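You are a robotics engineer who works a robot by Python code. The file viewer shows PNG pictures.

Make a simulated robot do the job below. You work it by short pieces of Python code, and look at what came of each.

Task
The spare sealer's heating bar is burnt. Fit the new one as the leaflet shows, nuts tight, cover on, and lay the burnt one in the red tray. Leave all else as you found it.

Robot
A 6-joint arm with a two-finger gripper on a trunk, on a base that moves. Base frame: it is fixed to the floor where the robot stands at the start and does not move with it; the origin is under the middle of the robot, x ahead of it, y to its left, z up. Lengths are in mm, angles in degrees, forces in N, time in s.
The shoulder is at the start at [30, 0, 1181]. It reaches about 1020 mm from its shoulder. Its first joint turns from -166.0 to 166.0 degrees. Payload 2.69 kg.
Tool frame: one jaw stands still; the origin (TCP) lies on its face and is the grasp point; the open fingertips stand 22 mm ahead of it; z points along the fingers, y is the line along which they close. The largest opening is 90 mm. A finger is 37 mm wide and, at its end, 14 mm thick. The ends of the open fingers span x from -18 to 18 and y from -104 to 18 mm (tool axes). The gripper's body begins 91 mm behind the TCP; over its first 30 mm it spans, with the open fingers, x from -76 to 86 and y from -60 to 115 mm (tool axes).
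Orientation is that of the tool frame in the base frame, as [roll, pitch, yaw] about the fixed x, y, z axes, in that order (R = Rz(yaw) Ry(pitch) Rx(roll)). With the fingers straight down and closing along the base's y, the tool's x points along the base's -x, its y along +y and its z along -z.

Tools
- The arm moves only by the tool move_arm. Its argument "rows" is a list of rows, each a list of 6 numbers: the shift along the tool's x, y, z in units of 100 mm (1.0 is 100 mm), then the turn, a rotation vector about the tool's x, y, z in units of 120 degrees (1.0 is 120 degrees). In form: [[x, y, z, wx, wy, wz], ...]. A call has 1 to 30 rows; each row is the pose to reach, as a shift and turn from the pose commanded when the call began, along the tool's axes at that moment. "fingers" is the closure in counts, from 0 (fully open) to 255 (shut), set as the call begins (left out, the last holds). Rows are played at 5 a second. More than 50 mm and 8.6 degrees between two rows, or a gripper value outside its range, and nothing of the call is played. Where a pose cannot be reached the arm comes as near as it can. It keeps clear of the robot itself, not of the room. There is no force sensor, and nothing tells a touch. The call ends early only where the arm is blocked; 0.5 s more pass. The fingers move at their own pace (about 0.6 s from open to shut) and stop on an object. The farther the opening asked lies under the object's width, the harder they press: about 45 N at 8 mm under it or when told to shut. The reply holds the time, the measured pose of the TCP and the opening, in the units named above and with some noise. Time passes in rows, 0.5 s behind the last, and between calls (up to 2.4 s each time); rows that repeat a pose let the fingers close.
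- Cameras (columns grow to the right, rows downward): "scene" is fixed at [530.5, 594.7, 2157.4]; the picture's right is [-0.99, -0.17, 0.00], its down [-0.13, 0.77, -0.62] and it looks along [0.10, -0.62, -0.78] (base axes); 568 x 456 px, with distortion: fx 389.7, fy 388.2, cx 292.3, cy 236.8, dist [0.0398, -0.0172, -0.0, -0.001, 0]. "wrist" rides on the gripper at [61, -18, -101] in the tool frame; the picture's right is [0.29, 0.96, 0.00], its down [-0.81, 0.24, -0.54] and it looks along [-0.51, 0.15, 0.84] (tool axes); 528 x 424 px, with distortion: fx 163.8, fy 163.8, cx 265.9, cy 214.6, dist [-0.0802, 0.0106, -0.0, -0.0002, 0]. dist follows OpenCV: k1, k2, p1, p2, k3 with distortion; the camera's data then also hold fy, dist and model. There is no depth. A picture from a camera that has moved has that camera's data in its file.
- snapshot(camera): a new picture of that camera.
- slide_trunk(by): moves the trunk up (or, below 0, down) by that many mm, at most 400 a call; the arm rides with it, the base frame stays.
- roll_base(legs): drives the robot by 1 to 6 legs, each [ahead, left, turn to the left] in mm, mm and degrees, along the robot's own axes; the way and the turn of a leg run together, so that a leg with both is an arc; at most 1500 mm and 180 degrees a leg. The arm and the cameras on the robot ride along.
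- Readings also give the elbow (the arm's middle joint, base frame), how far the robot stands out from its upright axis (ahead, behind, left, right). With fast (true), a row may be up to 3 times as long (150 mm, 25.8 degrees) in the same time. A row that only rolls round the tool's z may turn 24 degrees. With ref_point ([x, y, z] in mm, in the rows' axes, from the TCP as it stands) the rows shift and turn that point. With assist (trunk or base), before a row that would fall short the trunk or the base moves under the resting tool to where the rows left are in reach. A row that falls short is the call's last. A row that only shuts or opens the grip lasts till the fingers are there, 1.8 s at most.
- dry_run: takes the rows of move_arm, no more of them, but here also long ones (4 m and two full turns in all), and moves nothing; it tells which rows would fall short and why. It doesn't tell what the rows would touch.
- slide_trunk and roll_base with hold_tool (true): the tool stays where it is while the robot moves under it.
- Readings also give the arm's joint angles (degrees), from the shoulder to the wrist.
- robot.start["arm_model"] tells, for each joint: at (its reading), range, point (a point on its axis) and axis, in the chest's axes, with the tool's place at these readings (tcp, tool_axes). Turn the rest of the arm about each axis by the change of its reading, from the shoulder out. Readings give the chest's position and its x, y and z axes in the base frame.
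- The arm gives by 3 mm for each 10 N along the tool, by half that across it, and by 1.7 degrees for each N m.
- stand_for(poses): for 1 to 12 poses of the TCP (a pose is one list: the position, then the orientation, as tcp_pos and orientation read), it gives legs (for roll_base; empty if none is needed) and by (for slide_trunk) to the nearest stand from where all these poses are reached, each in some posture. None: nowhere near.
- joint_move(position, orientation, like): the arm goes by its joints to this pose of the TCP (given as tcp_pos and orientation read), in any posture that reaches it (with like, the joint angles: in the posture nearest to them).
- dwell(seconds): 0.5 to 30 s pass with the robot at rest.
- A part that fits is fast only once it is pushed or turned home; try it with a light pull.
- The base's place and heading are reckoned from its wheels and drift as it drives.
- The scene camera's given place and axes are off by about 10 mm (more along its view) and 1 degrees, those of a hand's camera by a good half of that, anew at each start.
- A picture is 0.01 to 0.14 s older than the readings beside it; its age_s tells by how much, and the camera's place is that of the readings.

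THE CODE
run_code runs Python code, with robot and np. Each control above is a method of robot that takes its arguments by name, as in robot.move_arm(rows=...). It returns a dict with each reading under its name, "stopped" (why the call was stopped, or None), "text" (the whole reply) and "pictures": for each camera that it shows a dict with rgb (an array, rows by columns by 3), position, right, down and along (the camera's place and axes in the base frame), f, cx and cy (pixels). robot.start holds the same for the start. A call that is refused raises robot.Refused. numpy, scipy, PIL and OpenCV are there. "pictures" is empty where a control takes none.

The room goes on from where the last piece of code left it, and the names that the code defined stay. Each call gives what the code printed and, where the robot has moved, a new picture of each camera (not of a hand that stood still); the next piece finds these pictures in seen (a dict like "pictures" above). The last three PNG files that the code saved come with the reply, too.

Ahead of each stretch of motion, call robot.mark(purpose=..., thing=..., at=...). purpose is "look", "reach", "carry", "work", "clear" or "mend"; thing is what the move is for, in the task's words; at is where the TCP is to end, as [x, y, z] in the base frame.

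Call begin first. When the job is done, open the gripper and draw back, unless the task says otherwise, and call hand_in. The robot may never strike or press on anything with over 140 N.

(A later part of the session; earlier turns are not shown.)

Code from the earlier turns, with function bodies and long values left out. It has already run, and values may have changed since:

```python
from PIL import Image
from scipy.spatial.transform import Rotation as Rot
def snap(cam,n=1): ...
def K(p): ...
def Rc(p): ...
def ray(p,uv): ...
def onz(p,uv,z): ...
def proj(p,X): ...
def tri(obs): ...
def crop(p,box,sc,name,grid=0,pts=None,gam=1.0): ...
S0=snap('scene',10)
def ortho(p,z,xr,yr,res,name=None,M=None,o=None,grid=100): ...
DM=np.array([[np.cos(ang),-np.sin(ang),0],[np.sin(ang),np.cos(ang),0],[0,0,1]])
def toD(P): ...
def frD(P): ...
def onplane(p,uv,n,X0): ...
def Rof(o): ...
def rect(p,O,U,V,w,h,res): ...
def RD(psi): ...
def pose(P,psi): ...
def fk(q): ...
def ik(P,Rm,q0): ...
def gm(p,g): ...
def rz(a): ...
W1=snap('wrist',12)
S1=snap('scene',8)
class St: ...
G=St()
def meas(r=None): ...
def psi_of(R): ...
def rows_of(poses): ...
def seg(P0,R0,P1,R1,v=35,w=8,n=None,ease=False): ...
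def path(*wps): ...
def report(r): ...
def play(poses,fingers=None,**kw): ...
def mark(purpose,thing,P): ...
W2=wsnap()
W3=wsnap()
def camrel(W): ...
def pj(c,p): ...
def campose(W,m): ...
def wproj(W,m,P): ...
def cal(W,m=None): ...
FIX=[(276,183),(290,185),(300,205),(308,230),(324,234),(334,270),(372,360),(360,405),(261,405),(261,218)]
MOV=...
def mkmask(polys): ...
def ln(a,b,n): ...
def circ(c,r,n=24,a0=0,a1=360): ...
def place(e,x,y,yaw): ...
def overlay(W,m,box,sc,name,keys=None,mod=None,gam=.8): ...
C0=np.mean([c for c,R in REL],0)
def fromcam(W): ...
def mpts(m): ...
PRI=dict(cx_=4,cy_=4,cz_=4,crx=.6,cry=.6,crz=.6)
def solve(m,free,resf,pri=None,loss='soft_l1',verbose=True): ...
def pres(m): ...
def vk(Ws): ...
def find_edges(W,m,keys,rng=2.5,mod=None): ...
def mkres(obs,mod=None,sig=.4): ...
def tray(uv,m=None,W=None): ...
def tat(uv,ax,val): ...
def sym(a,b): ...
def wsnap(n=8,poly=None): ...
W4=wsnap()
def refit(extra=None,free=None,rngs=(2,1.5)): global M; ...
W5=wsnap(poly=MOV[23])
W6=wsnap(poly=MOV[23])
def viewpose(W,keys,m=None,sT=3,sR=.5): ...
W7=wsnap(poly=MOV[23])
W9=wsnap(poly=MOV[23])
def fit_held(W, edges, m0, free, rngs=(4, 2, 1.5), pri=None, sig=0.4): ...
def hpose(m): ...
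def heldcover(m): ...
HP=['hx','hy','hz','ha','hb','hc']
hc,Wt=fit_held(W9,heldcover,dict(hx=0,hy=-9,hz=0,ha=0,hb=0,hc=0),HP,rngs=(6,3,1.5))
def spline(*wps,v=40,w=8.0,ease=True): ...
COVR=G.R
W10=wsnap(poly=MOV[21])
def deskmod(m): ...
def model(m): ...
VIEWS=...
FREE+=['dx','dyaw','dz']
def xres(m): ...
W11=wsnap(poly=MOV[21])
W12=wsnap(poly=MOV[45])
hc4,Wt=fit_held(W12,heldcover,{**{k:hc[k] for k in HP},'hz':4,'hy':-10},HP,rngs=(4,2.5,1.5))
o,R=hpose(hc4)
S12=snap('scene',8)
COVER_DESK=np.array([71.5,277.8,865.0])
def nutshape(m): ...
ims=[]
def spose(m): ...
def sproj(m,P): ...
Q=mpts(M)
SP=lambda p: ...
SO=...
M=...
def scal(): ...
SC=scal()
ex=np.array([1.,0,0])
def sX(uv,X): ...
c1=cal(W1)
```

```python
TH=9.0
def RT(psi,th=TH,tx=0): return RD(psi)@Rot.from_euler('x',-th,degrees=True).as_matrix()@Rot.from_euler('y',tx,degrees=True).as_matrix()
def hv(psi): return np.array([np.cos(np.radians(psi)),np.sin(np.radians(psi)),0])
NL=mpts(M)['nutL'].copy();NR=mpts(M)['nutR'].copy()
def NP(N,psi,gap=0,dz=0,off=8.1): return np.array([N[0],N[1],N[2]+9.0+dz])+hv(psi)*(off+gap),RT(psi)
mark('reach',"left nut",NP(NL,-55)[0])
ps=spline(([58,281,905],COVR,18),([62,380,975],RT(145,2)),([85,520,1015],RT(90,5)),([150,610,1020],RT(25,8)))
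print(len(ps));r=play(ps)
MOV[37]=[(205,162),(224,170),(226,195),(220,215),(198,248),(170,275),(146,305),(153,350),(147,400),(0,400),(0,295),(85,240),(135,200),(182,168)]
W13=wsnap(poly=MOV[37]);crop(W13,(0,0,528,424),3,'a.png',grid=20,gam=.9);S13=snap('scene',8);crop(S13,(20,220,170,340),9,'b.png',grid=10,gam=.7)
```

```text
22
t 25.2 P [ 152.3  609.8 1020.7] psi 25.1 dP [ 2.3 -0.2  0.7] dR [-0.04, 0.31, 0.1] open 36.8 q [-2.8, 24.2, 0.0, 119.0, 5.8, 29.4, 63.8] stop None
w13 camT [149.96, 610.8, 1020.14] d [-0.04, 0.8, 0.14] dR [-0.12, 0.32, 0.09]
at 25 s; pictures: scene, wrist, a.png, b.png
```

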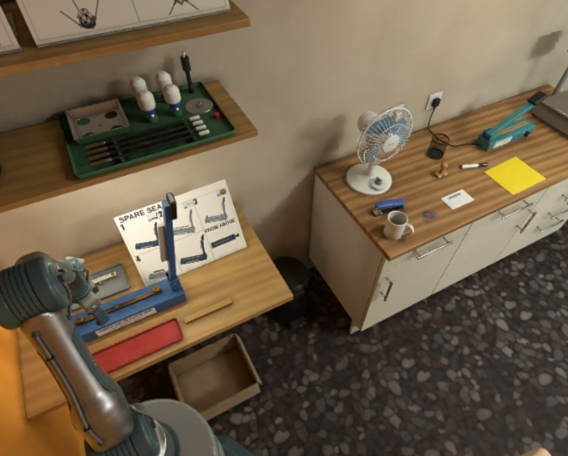

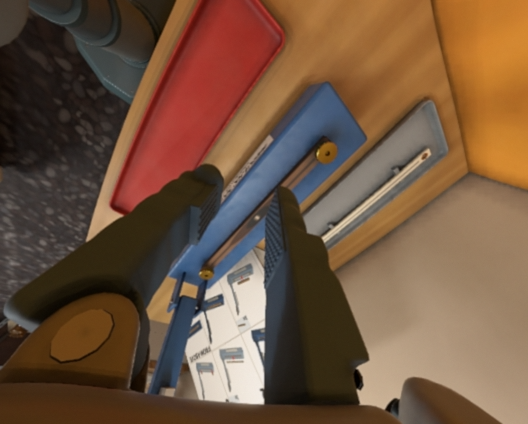

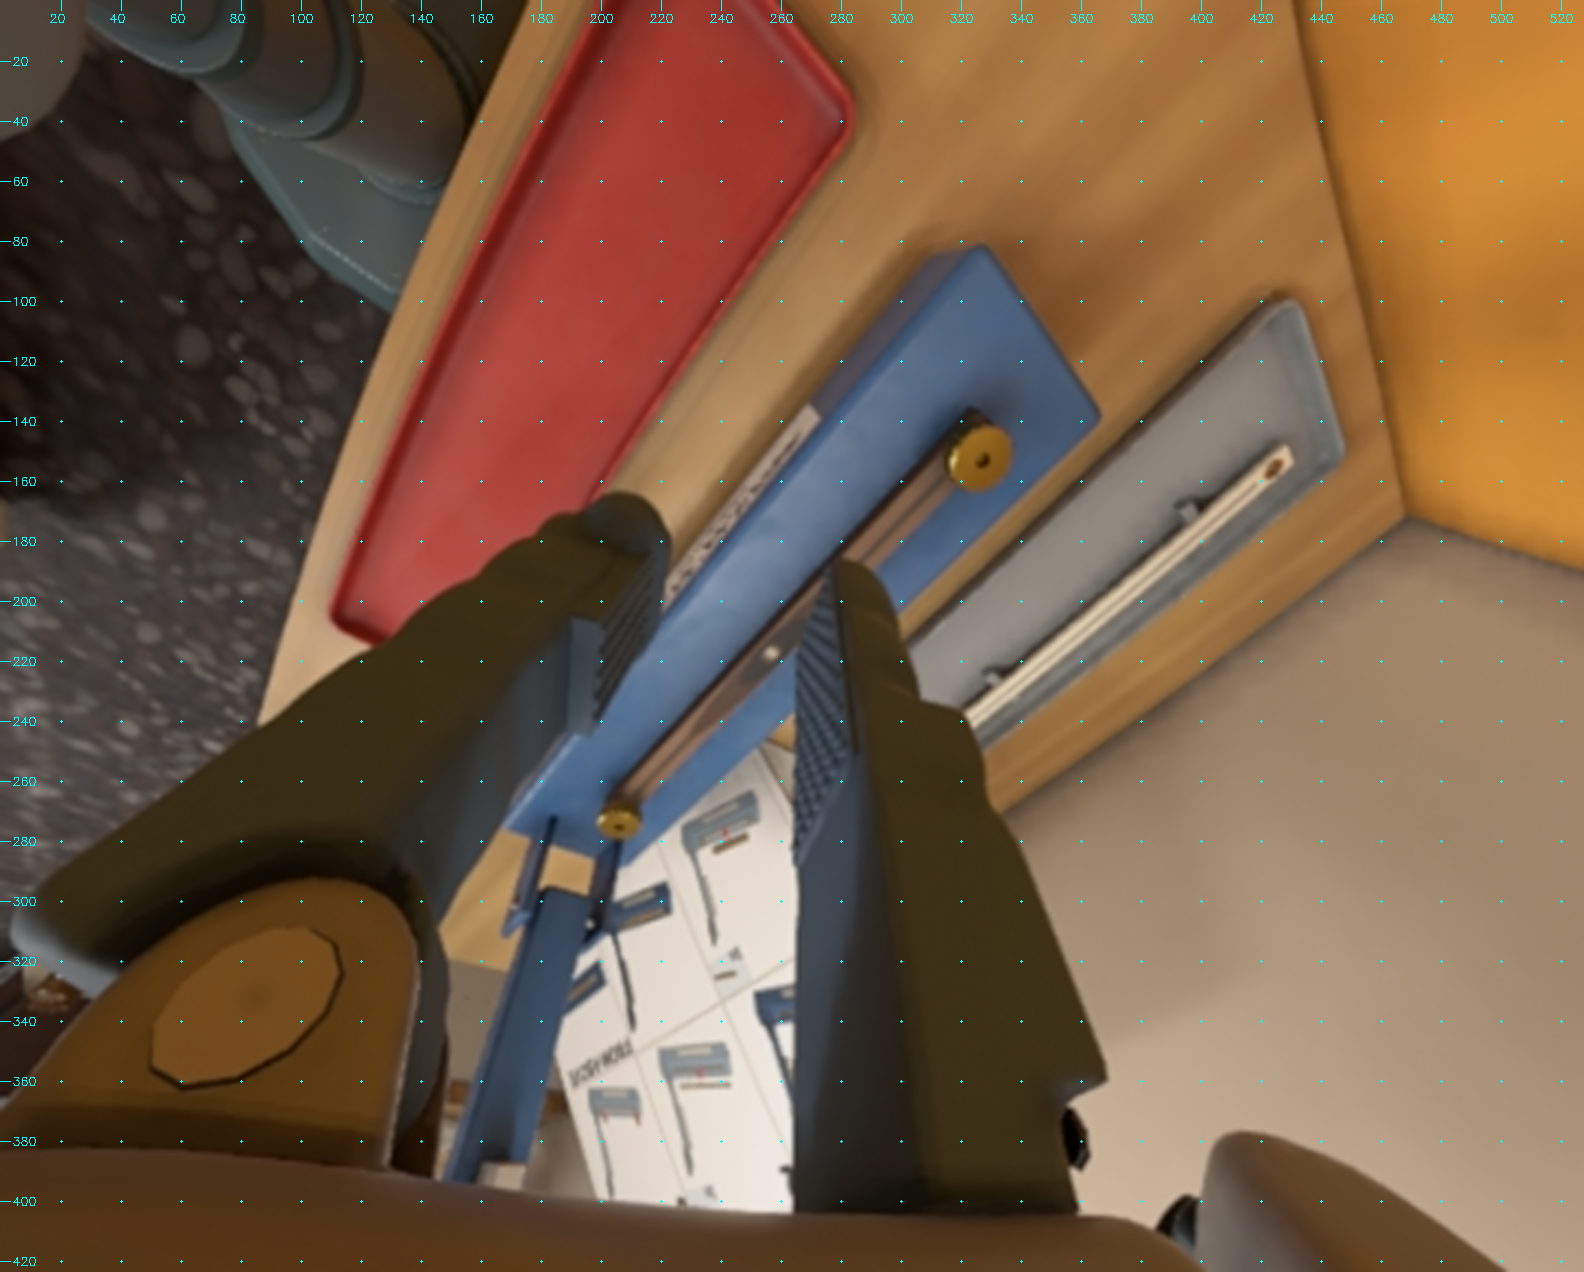

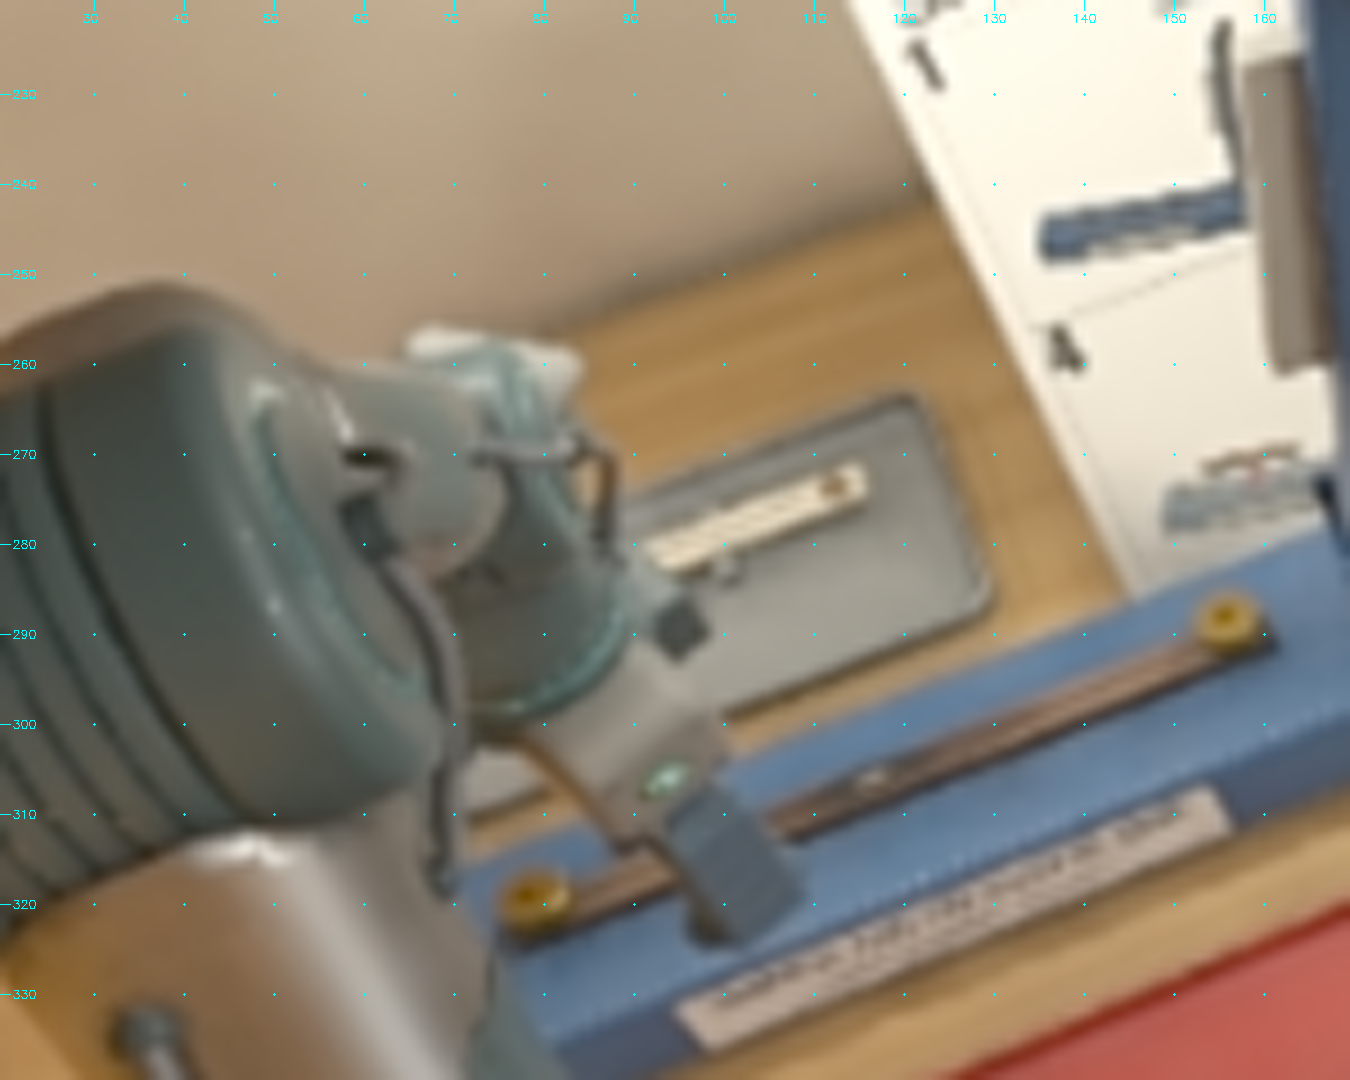

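```python
_model1=model
def model(m):
    E=_model1(m);S=lambda e:place(e,m['sx'],m['sy'],m['syaw'])
    E['old_n']=S(ln([-m['bw'],-110,m['zb']],[-m['bw'],110,m['zb']],30));E['old_f']=S(ln([m['bw'],-110,m['zb']],[m['bw'],110,m['zb']],30))
    return E
overlay(W13,M,(80,0,470,320),4,'b.png',keys=['old','nut','top','new','eye','red','desk'])
VIEWS=[(W,[k for k in ks if k!='red']+(['red_f','red_R','red_L'] if 'red' in ks else [])) for W,ks in VIEWS]
VIEWS.append((W13,['old_f','nut','top_f','top_L','new_f','new_L','eye','red_f','red_R','red_L','desk']))
FREE=[k for k in FREE if k!='qw'];M['qw']=45
refit(rngs=(3.5,2,1.5))
for W,_ in VIEWS: print(W['key'],[round(float(M[k]),2) for k in vk([W])])
overlay(W13,M,(80,0,470,320),4,'c.png',keys=['old','nut','top','new','eye','red','desk'])
im=np.clip(W13['rgb'][240:410,160:280],0,255).astype(np.uint8)[::-1,::-1]
Image.fromarray(im).resize((960,1360),Image.LANCZOS).save('a.png')
```

```text
cx_=-0.41(0.27) cy_=-1.29(0.27) cz_=4.96(0.10) crx=0.20(0.04) cry=-0.61(0.04) crz=-0.20(0.09) sx=194.78(0.17) sy=548.64(0.19) syaw=0.77(0.09) cw=11.45(0.04) cl=89.50(0.19) zc=927.49(0.36) L=129.15(0.26) zn=938.25(0.34) rn=11.78(0.05) bw=7.77(0.06) zb=925.39(0.48) tw=45.39(0.12) tl=182.12(0.38) zt=909.12(0.42) nx=379.86(0.74) ny=683.69(0.47) nz=869.40(0.75) nyaw=1.49(0.12) nbw=8.11(0.13) bl=141.12(0.31) re=6.01(0.08) qx=48.96(0.22) qy=565.02(0.33) qyaw=1.10(0.10) ql=174.42(0.29) qz=863.89(0.39) lx=458.82(1.28) ly=464.79(0.49) lz=855.26(1.10) lyaw=2.38(0.11) dx=-15.23(0.37) dyaw=0.98(0.08) dz=850.82(0.49) | rms 0.69
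w1 [0.39, -0.29, -0.36, -0.05, -0.03, -0.03]
w2 [-0.1, -0.13, -0.52, -0.07, 0.04, 0.01]
w3 [0.23, -0.36, 0.34, -0.01, 0.03, 0.01]
w4 [0.25, 0.2, 0.05, 0.07, 0.02, -0.02]
w9 [-0.67, 0.35, 0.3, 0.12, 0.04, -0.05]
w10 [0.01, -0.08, -0.59, -0.12, -0.02, 0.14]
w13 [-0.12, 0.32, 0.77, 0.02, 0.01, -0.04]
at 25 s; pictures: b.png, c.png, a.png
```

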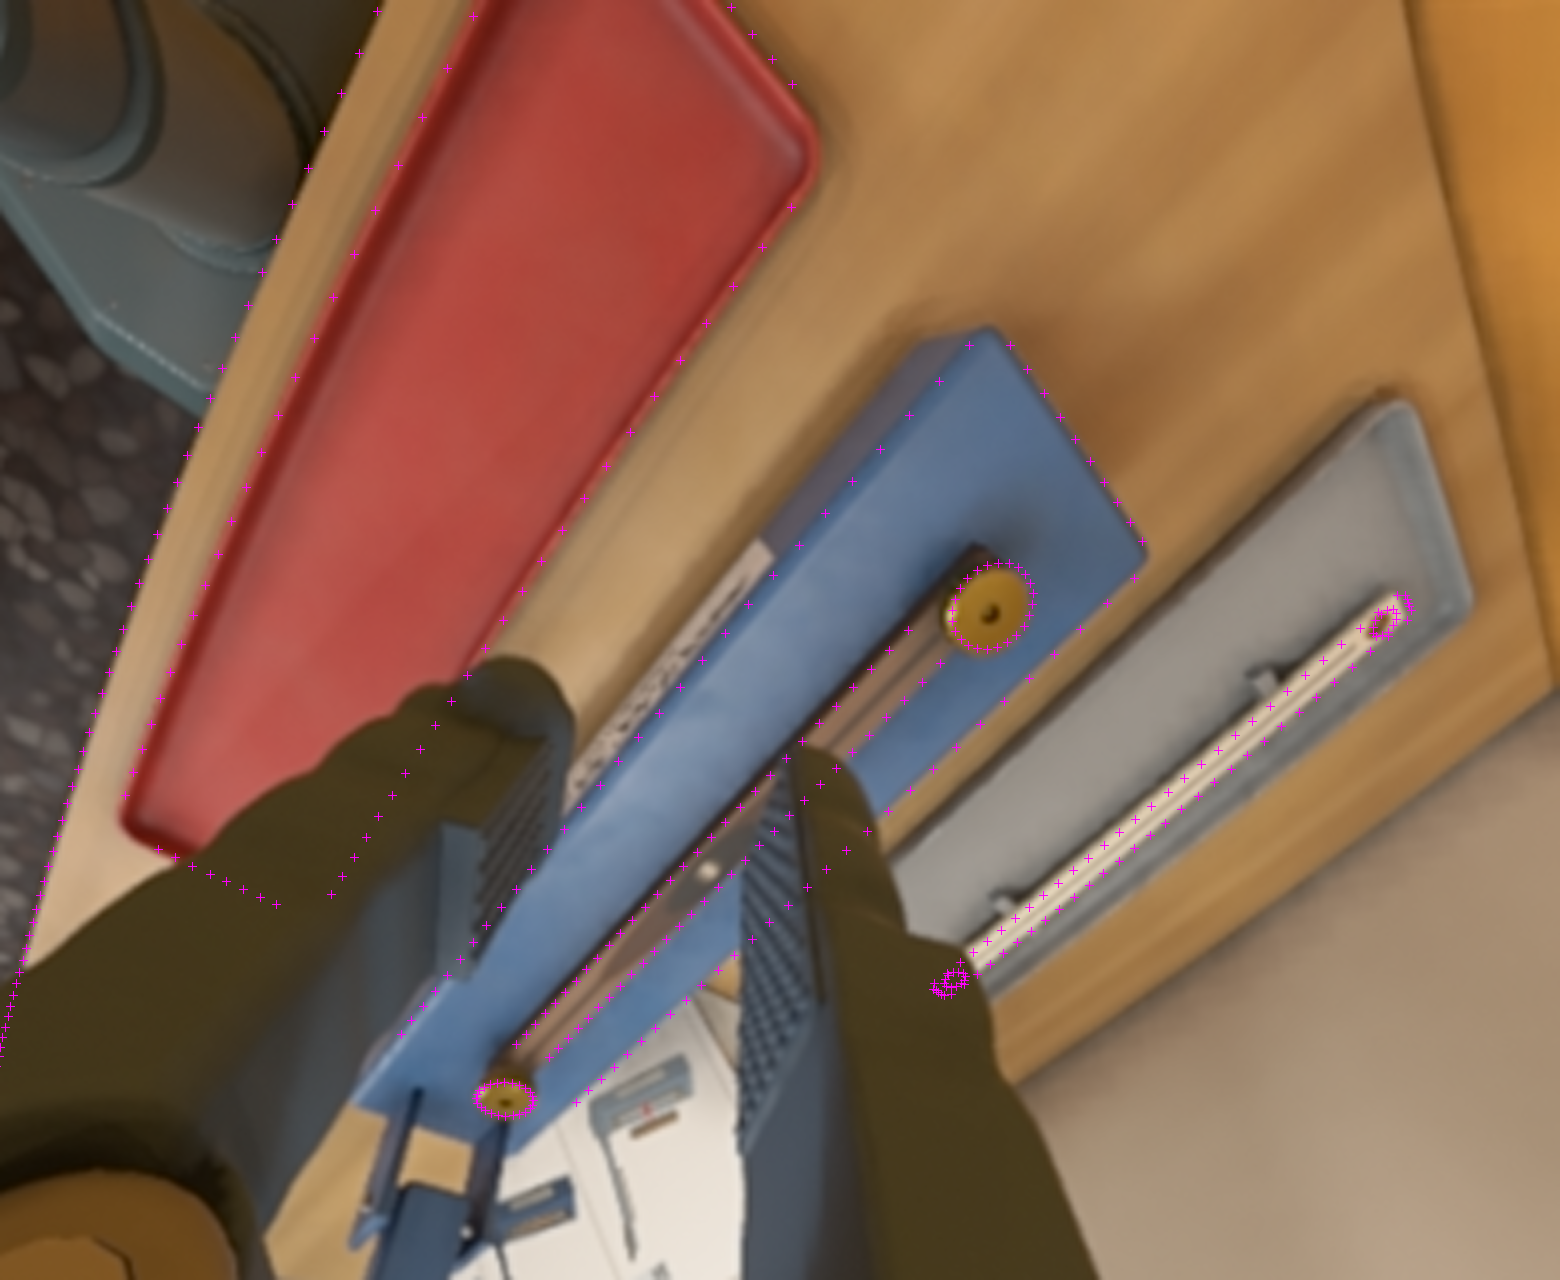

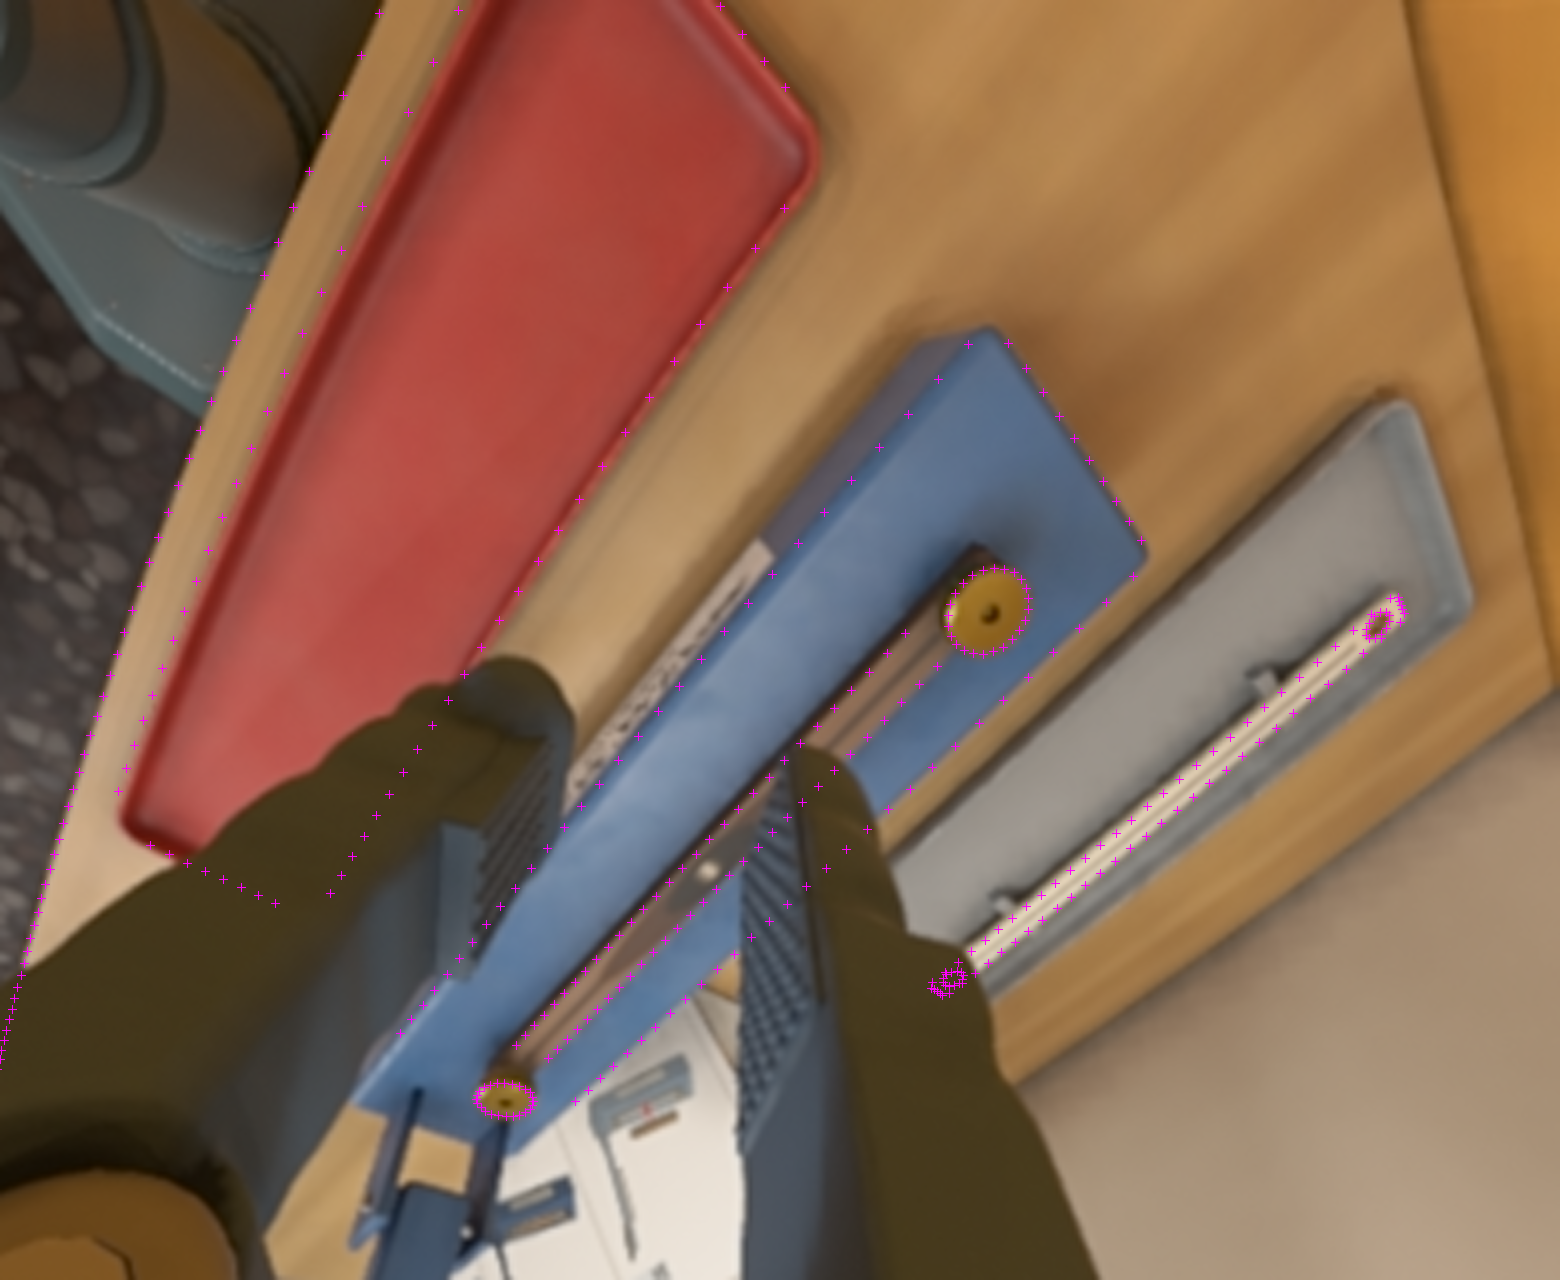

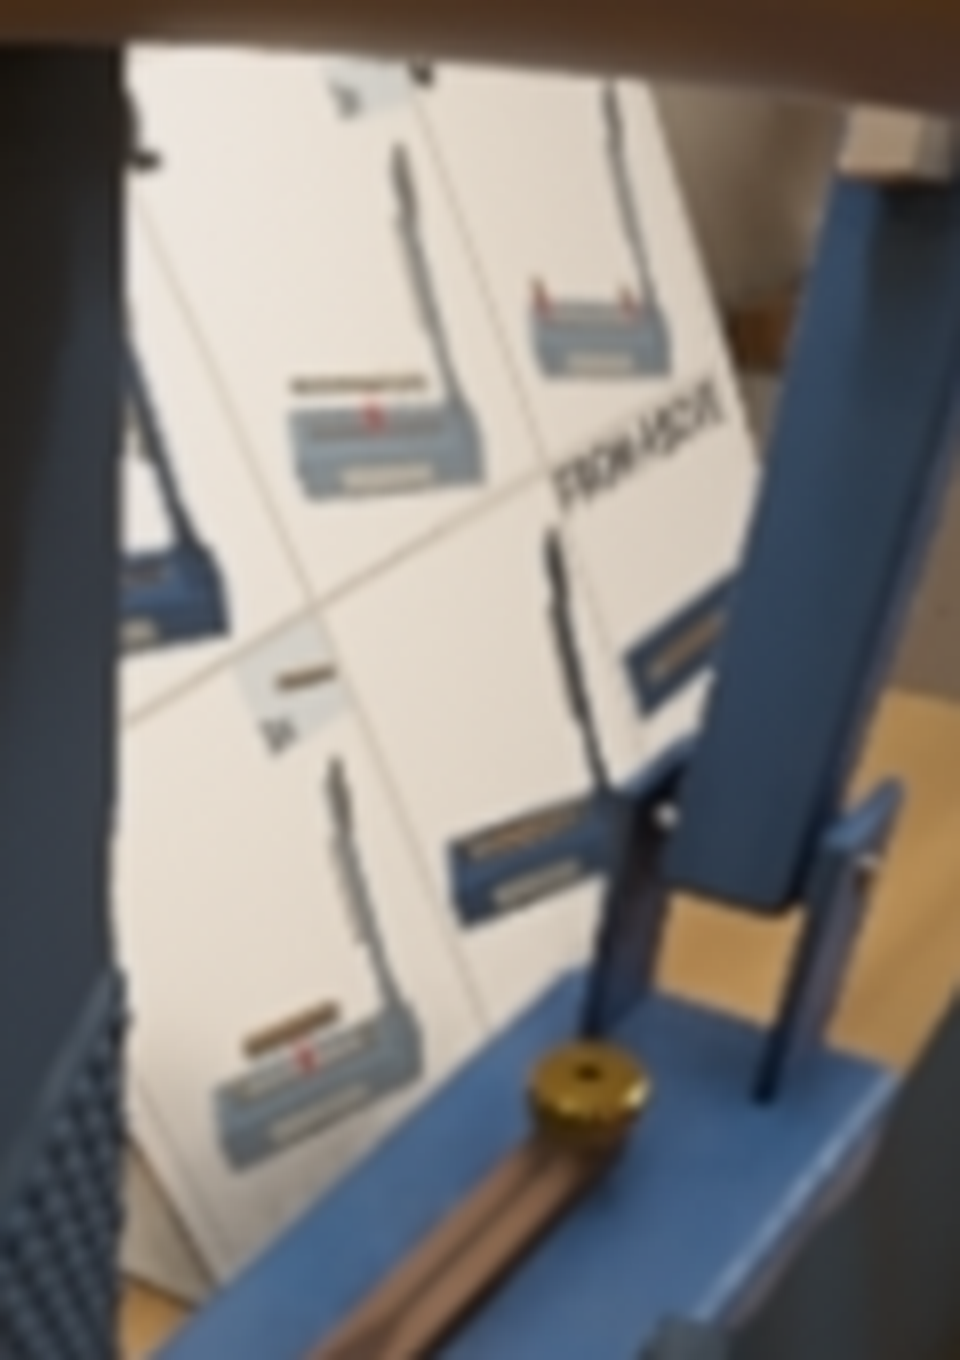

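```python
NL=mpts(M)['nutL'].copy();NR=mpts(M)['nutR'].copy();print(NL,NR)
P,R=NP(NL,-55,gap=4,dz=20)
ps=spline(([185,660,1000],RT(-25)),(P,R))
print(len(ps));r=play(ps)
W14=wsnap(poly=MOV[37]);overlay(W14,M,(100,0,420,300),5,'a.png',keys=['old','nut','top','red','desk']);S14=snap('scene',8);crop(S14,(0,240,150,360),9,'b.png',grid=10,gam=.7)
```

```text
[193.  677.8 938.2] [196.5 419.5 938.2]
11
t 28.0 P [200.2 667.3 968.4] psi -55.1 dP [ 0.3 -0.6  1.2] dR [0.14, -0.02, -0.1] open 36.8 q [-13.3, 36.8, 0.0, 106.6, -15.0, 34.0, 171.6] stop None
w14 camT [199.64, 669.72, 967.78] d [-0.34, 1.86, 0.53] dR [0.09, -0.06, -0.01]
at 28 s; pictures: scene, wrist, a.png, b.png
```

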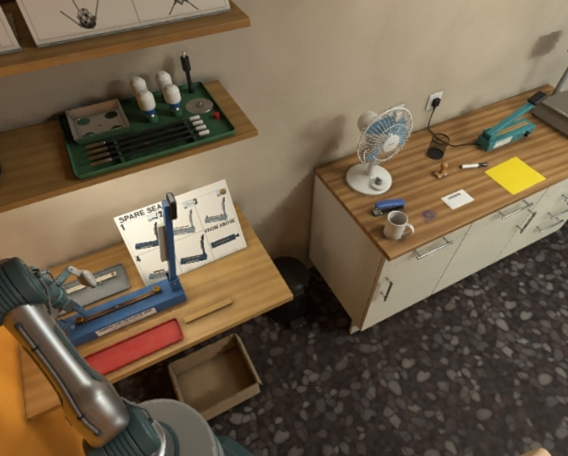

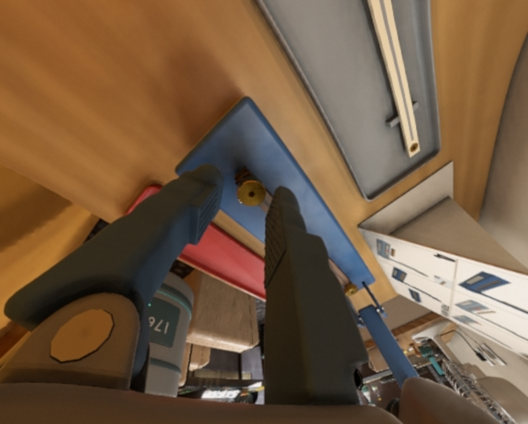

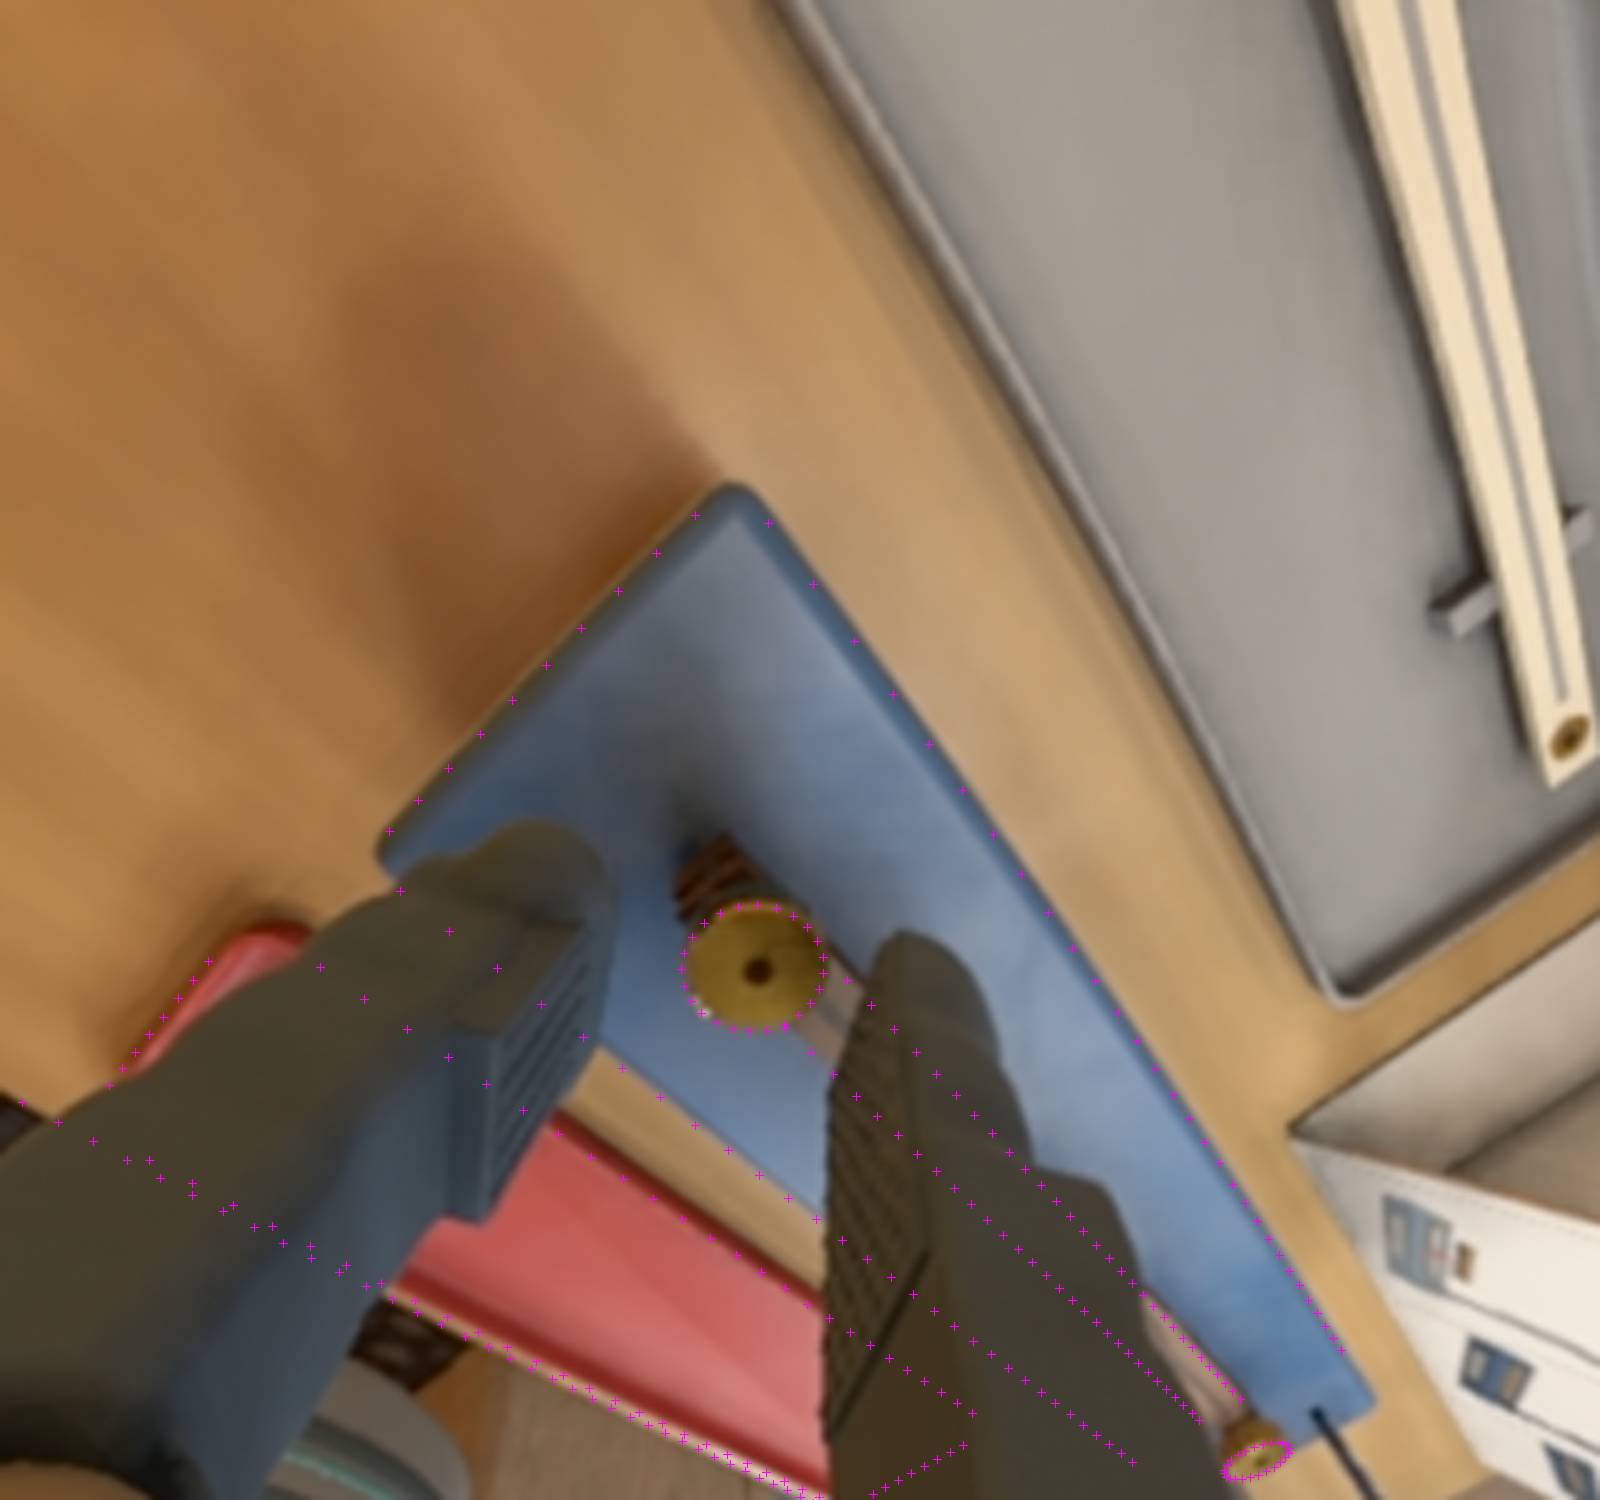

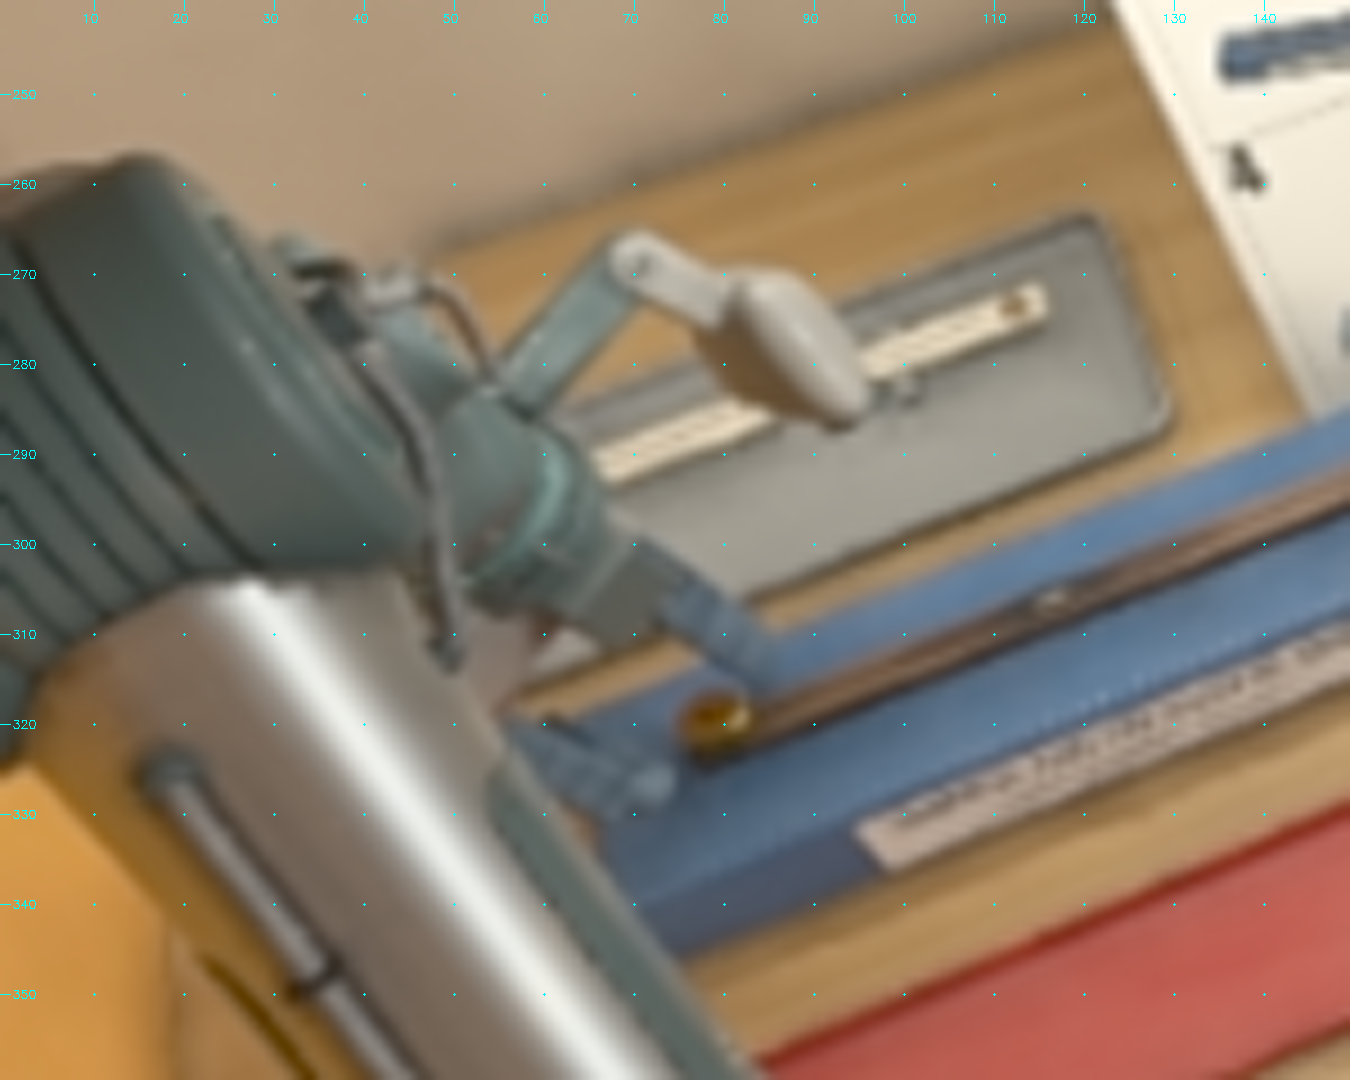

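```python
ALLW=[W1,W2,W3,W4,W5,W6,W7,W9,W10,W11,W12,W13,W14]
def relc(W): return W['TRr'].T@(toD(W['position'])-W['Tr'])
for W in ALLW: print(W['key'],round(psi_of(W['TR'])),np.round(relc(W),2).tolist(), np.round(W['Tr']-W['T'],2).tolist())
fr=[W1,W2,W3,W4,W9,W10,W13,W14]
# reading minus camera = constant in the tool frame + constant in the desk frame
A=np.vstack([np.hstack([W['TR'],np.eye(3)])[:2][:,[0,1,3,4]] for W in fr]);b=np.concatenate([(W['Tr']-W['T'])[:2] for W in fr])
x=np.linalg.lstsq(A,b,rcond=None)[0];print('tool,desk',np.round(x,2).tolist(),np.round(b-A@x,1).tolist())
CMD={'w2':[165,580,1040],'w3':[176,548,972],'w4':[181.5,548.5,937],'w9':[183,548.6,965],'w10':[60,280,884],'w13':[150,610,1020],'w14':G.P}
fr=fr[1:]
A=np.vstack([np.hstack([W['TR'],np.eye(3)])[:2][:,[0,1,3,4]] for W in fr]);b=np.concatenate([(W['T']-CMD[W['key']])[:2] for W in fr])
x=np.linalg.lstsq(A,b,rcond=None)[0];print('cam-cmd tool,desk',np.round(x,2).tolist(),np.round(b-A@x,1).tolist())
VIEWS.append((W14,['nut','top_f','top_L','top_n','new_f','new_R','eyeR','leaf_s']))
refit()
for W,_ in VIEWS: print(W['key'],[round(float(M[k]),2) for k in vk([W])])
print(mpts(M)['nutL'],mpts(M)['nutR'])
```

```text
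w1 91 [61.35, -17.47, -100.59] [1.0, -0.07, 0.05]
w2 135 [60.14, -17.7, -100.51] [0.01, -0.21, 0.13]
w3 -180 [59.25, -18.58, -100.8] [-0.59, -1.16, -0.26]
w4 -179 [59.57, -18.18, -101.0] [-0.36, -0.67, -0.34]
w5 -179 [60.0, -19.38, -99.43] [-1.94, -0.31, 1.26]
w6 -179 [59.22, -18.84, -98.53] [-1.24, -1.05, 2.16]
w8 -179 [60.43, -17.27, -100.63] [0.53, -0.05, -0.11]
w9 -179 [60.36, -18.83, -100.23] [-1.25, 0.06, 0.45]
w10 -179 [60.21, -18.95, -100.13] [-1.34, -0.27, 0.44]
w11 -179 [59.6, -18.27, -100.96] [-0.45, -0.57, -0.25]
w12 -179 [59.37, -18.14, -101.07] [-0.49, -0.54, -0.17]
w13 25 [62.4, -19.46, -100.2] [2.37, -0.98, 0.56]
w14 -55 [61.22, -20.33, -100.35] [0.6, -2.43, 0.62]
tool,desk [-0.6, 1.31, 0.49, -1.17] [-0.1, -0.2, 0.0, -0.4, 0.2, -0.6, 0.5, -0.1, -0.4, 0.6, -0.5, 0.3, 0.4, 0.2, -0.1, 0.1]
cam-cmd tool,desk [0.57, -1.07, 0.47, 0.63] [-0.8, -0.0, -0.1, 0.6, -0.0, 0.3, 0.6, -0.1, 0.4, -1.0, 0.7, 0.1, -0.7, 0.0]
cx_=-0.89(0.24) cy_=-1.41(0.25) cz_=4.96(0.10) crx=0.17(0.03) cry=-0.56(0.03) crz=-0.14(0.08) sx=195.00(0.15) sy=548.75(0.17) syaw=0.72(0.08) cw=11.44(0.04) cl=89.33(0.18) zc=927.66(0.34) L=128.89(0.24) zn=938.46(0.31) rn=11.77(0.05) bw=7.77(0.06) zb=925.45(0.46) tw=45.58(0.11) tl=182.41(0.34) zt=908.69(0.39) nx=379.50(0.46) ny=683.31(0.39) nz=869.99(0.46) nyaw=1.48(0.11) nbw=8.02(0.12) bl=140.83(0.28) re=5.97(0.07) qx=49.20(0.18) qy=565.26(0.30) qyaw=1.04(0.09) ql=174.37(0.27) qz=863.98(0.38) lx=458.89(0.82) ly=464.75(0.46) lz=855.00(0.56) lyaw=2.34(0.11) dx=-15.02(0.33) dyaw=0.93(0.08) dz=850.98(0.47) | rms 0.69
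w1 [0.49, -0.21, -0.36, -0.05, -0.03, -0.02]
w2 [-0.09, -0.1, -0.55, -0.06, 0.04, 0.01]
w3 [0.33, -0.47, 0.37, -0.02, 0.02, 0.02]
w4 [0.34, 0.05, 0.13, 0.07, 0.01, -0.01]
w9 [-0.56, 0.23, 0.34, 0.11, 0.03, -0.04]
w10 [-0.09, -0.09, -0.46, -0.09, -0.01, 0.15]
w13 [0.12, 0.69, 0.83, 0.01, 0.04, -0.05]
w14 [-0.54, -0.11, -0.31, -0.02, -0.04, -0.04]
[193.4 677.6 938.5] [196.6 419.9 938.5]
at 28 s; pictures: none, as the robot has not moved
```

```python
dC=np.array([.6,-1.2,0]);C0=C0+dC
for W in ALLW: W['T']=W['T']-W['TR']@dC
OFFS=np.array([.5,.6,.8])
NL=mpts(M)['nutL'].copy();NR=mpts(M)['nutR'].copy()
def NP(N,psi,gap=0,dz=0,off=9.3,dx=0): 
    R=RT(psi);return np.array([N[0],N[1],N[2]+9.0+dz])+hv(psi)*(off+gap)+R[:,0]*dx-OFFS,R
r=play([NP(NL,-54,3,11),NP(NL,-53,2.5,4),NP(NL,-52,1.5,0.3),NP(NL,-52,0.2,0)])
r=play([(G.P,G.R)],fingers=220)
def nutloc(W,z,c0,rn=None,show=None,a0=0,a1=360,fitz=False):
    mod=lambda m:dict(n=circ([m['ux'],m['uy'],m['uz']],rn or M['rn'],48,a0,a1))
    m=dict(M);m.update(ux=c0[0],uy=c0[1],uz=z)
    for rng in (2.5,1.5):
        ob=find_edges(W,m,['n'],rng,mod=mod);er=mkres([(W,ob)],mod=mod);m=solve(m,['ux','uy']+(['uz'] if fitz else []),er,verbose=False)
    c=np.array([m['ux'],m['uy'],m['uz']]);print('nut',np.round(c,2).tolist(),'in tool',np.round((c-W['T'])@W['TR'],2).tolist(),len(ob),np.sqrt(np.mean(er(m)**2)).round(2));return c
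W15=wsnap(poly=MOV[21]);nutloc(W15,NL[2],NL);overlay(W15,M,(180,120,340,280),8,'a.png',keys=['old','nut','top'],gam=.6);S15=snap('scene',8);crop(S15,(40,285,110,345),16,'b.png',grid=10,gam=.7)
```

```text
t 28.9 P [200.8 669.2 948.9] psi -52.2 dP [ 2.  -0.4  2.2] dR [-0.12, 0.16, -0.2] open 36.8 q [-13.4, 38.8, 0.0, 106.7, -15.9, 31.8, 169.9] stop None
t 29.7 P [198.5 668.6 947.6] psi -52.3 dP [-0.2 -0.9  0.9] dR [-0.12, 0.16, -0.3] open 22.5 q [-13.5, 38.9, 0.0, 106.9, -16.2, 31.6, 170.4] stop None
w15 camT [199.99, 670.58, 947.64] d [1.27, 1.04, 0.98] dR [-0.11, 0.24, -0.31]
nut [193.49, 677.79, 938.46] in tool [-0.69, -10.99, 7.57] 21 0.96
at 30 s; pictures: scene, wrist, a.png, b.png
```

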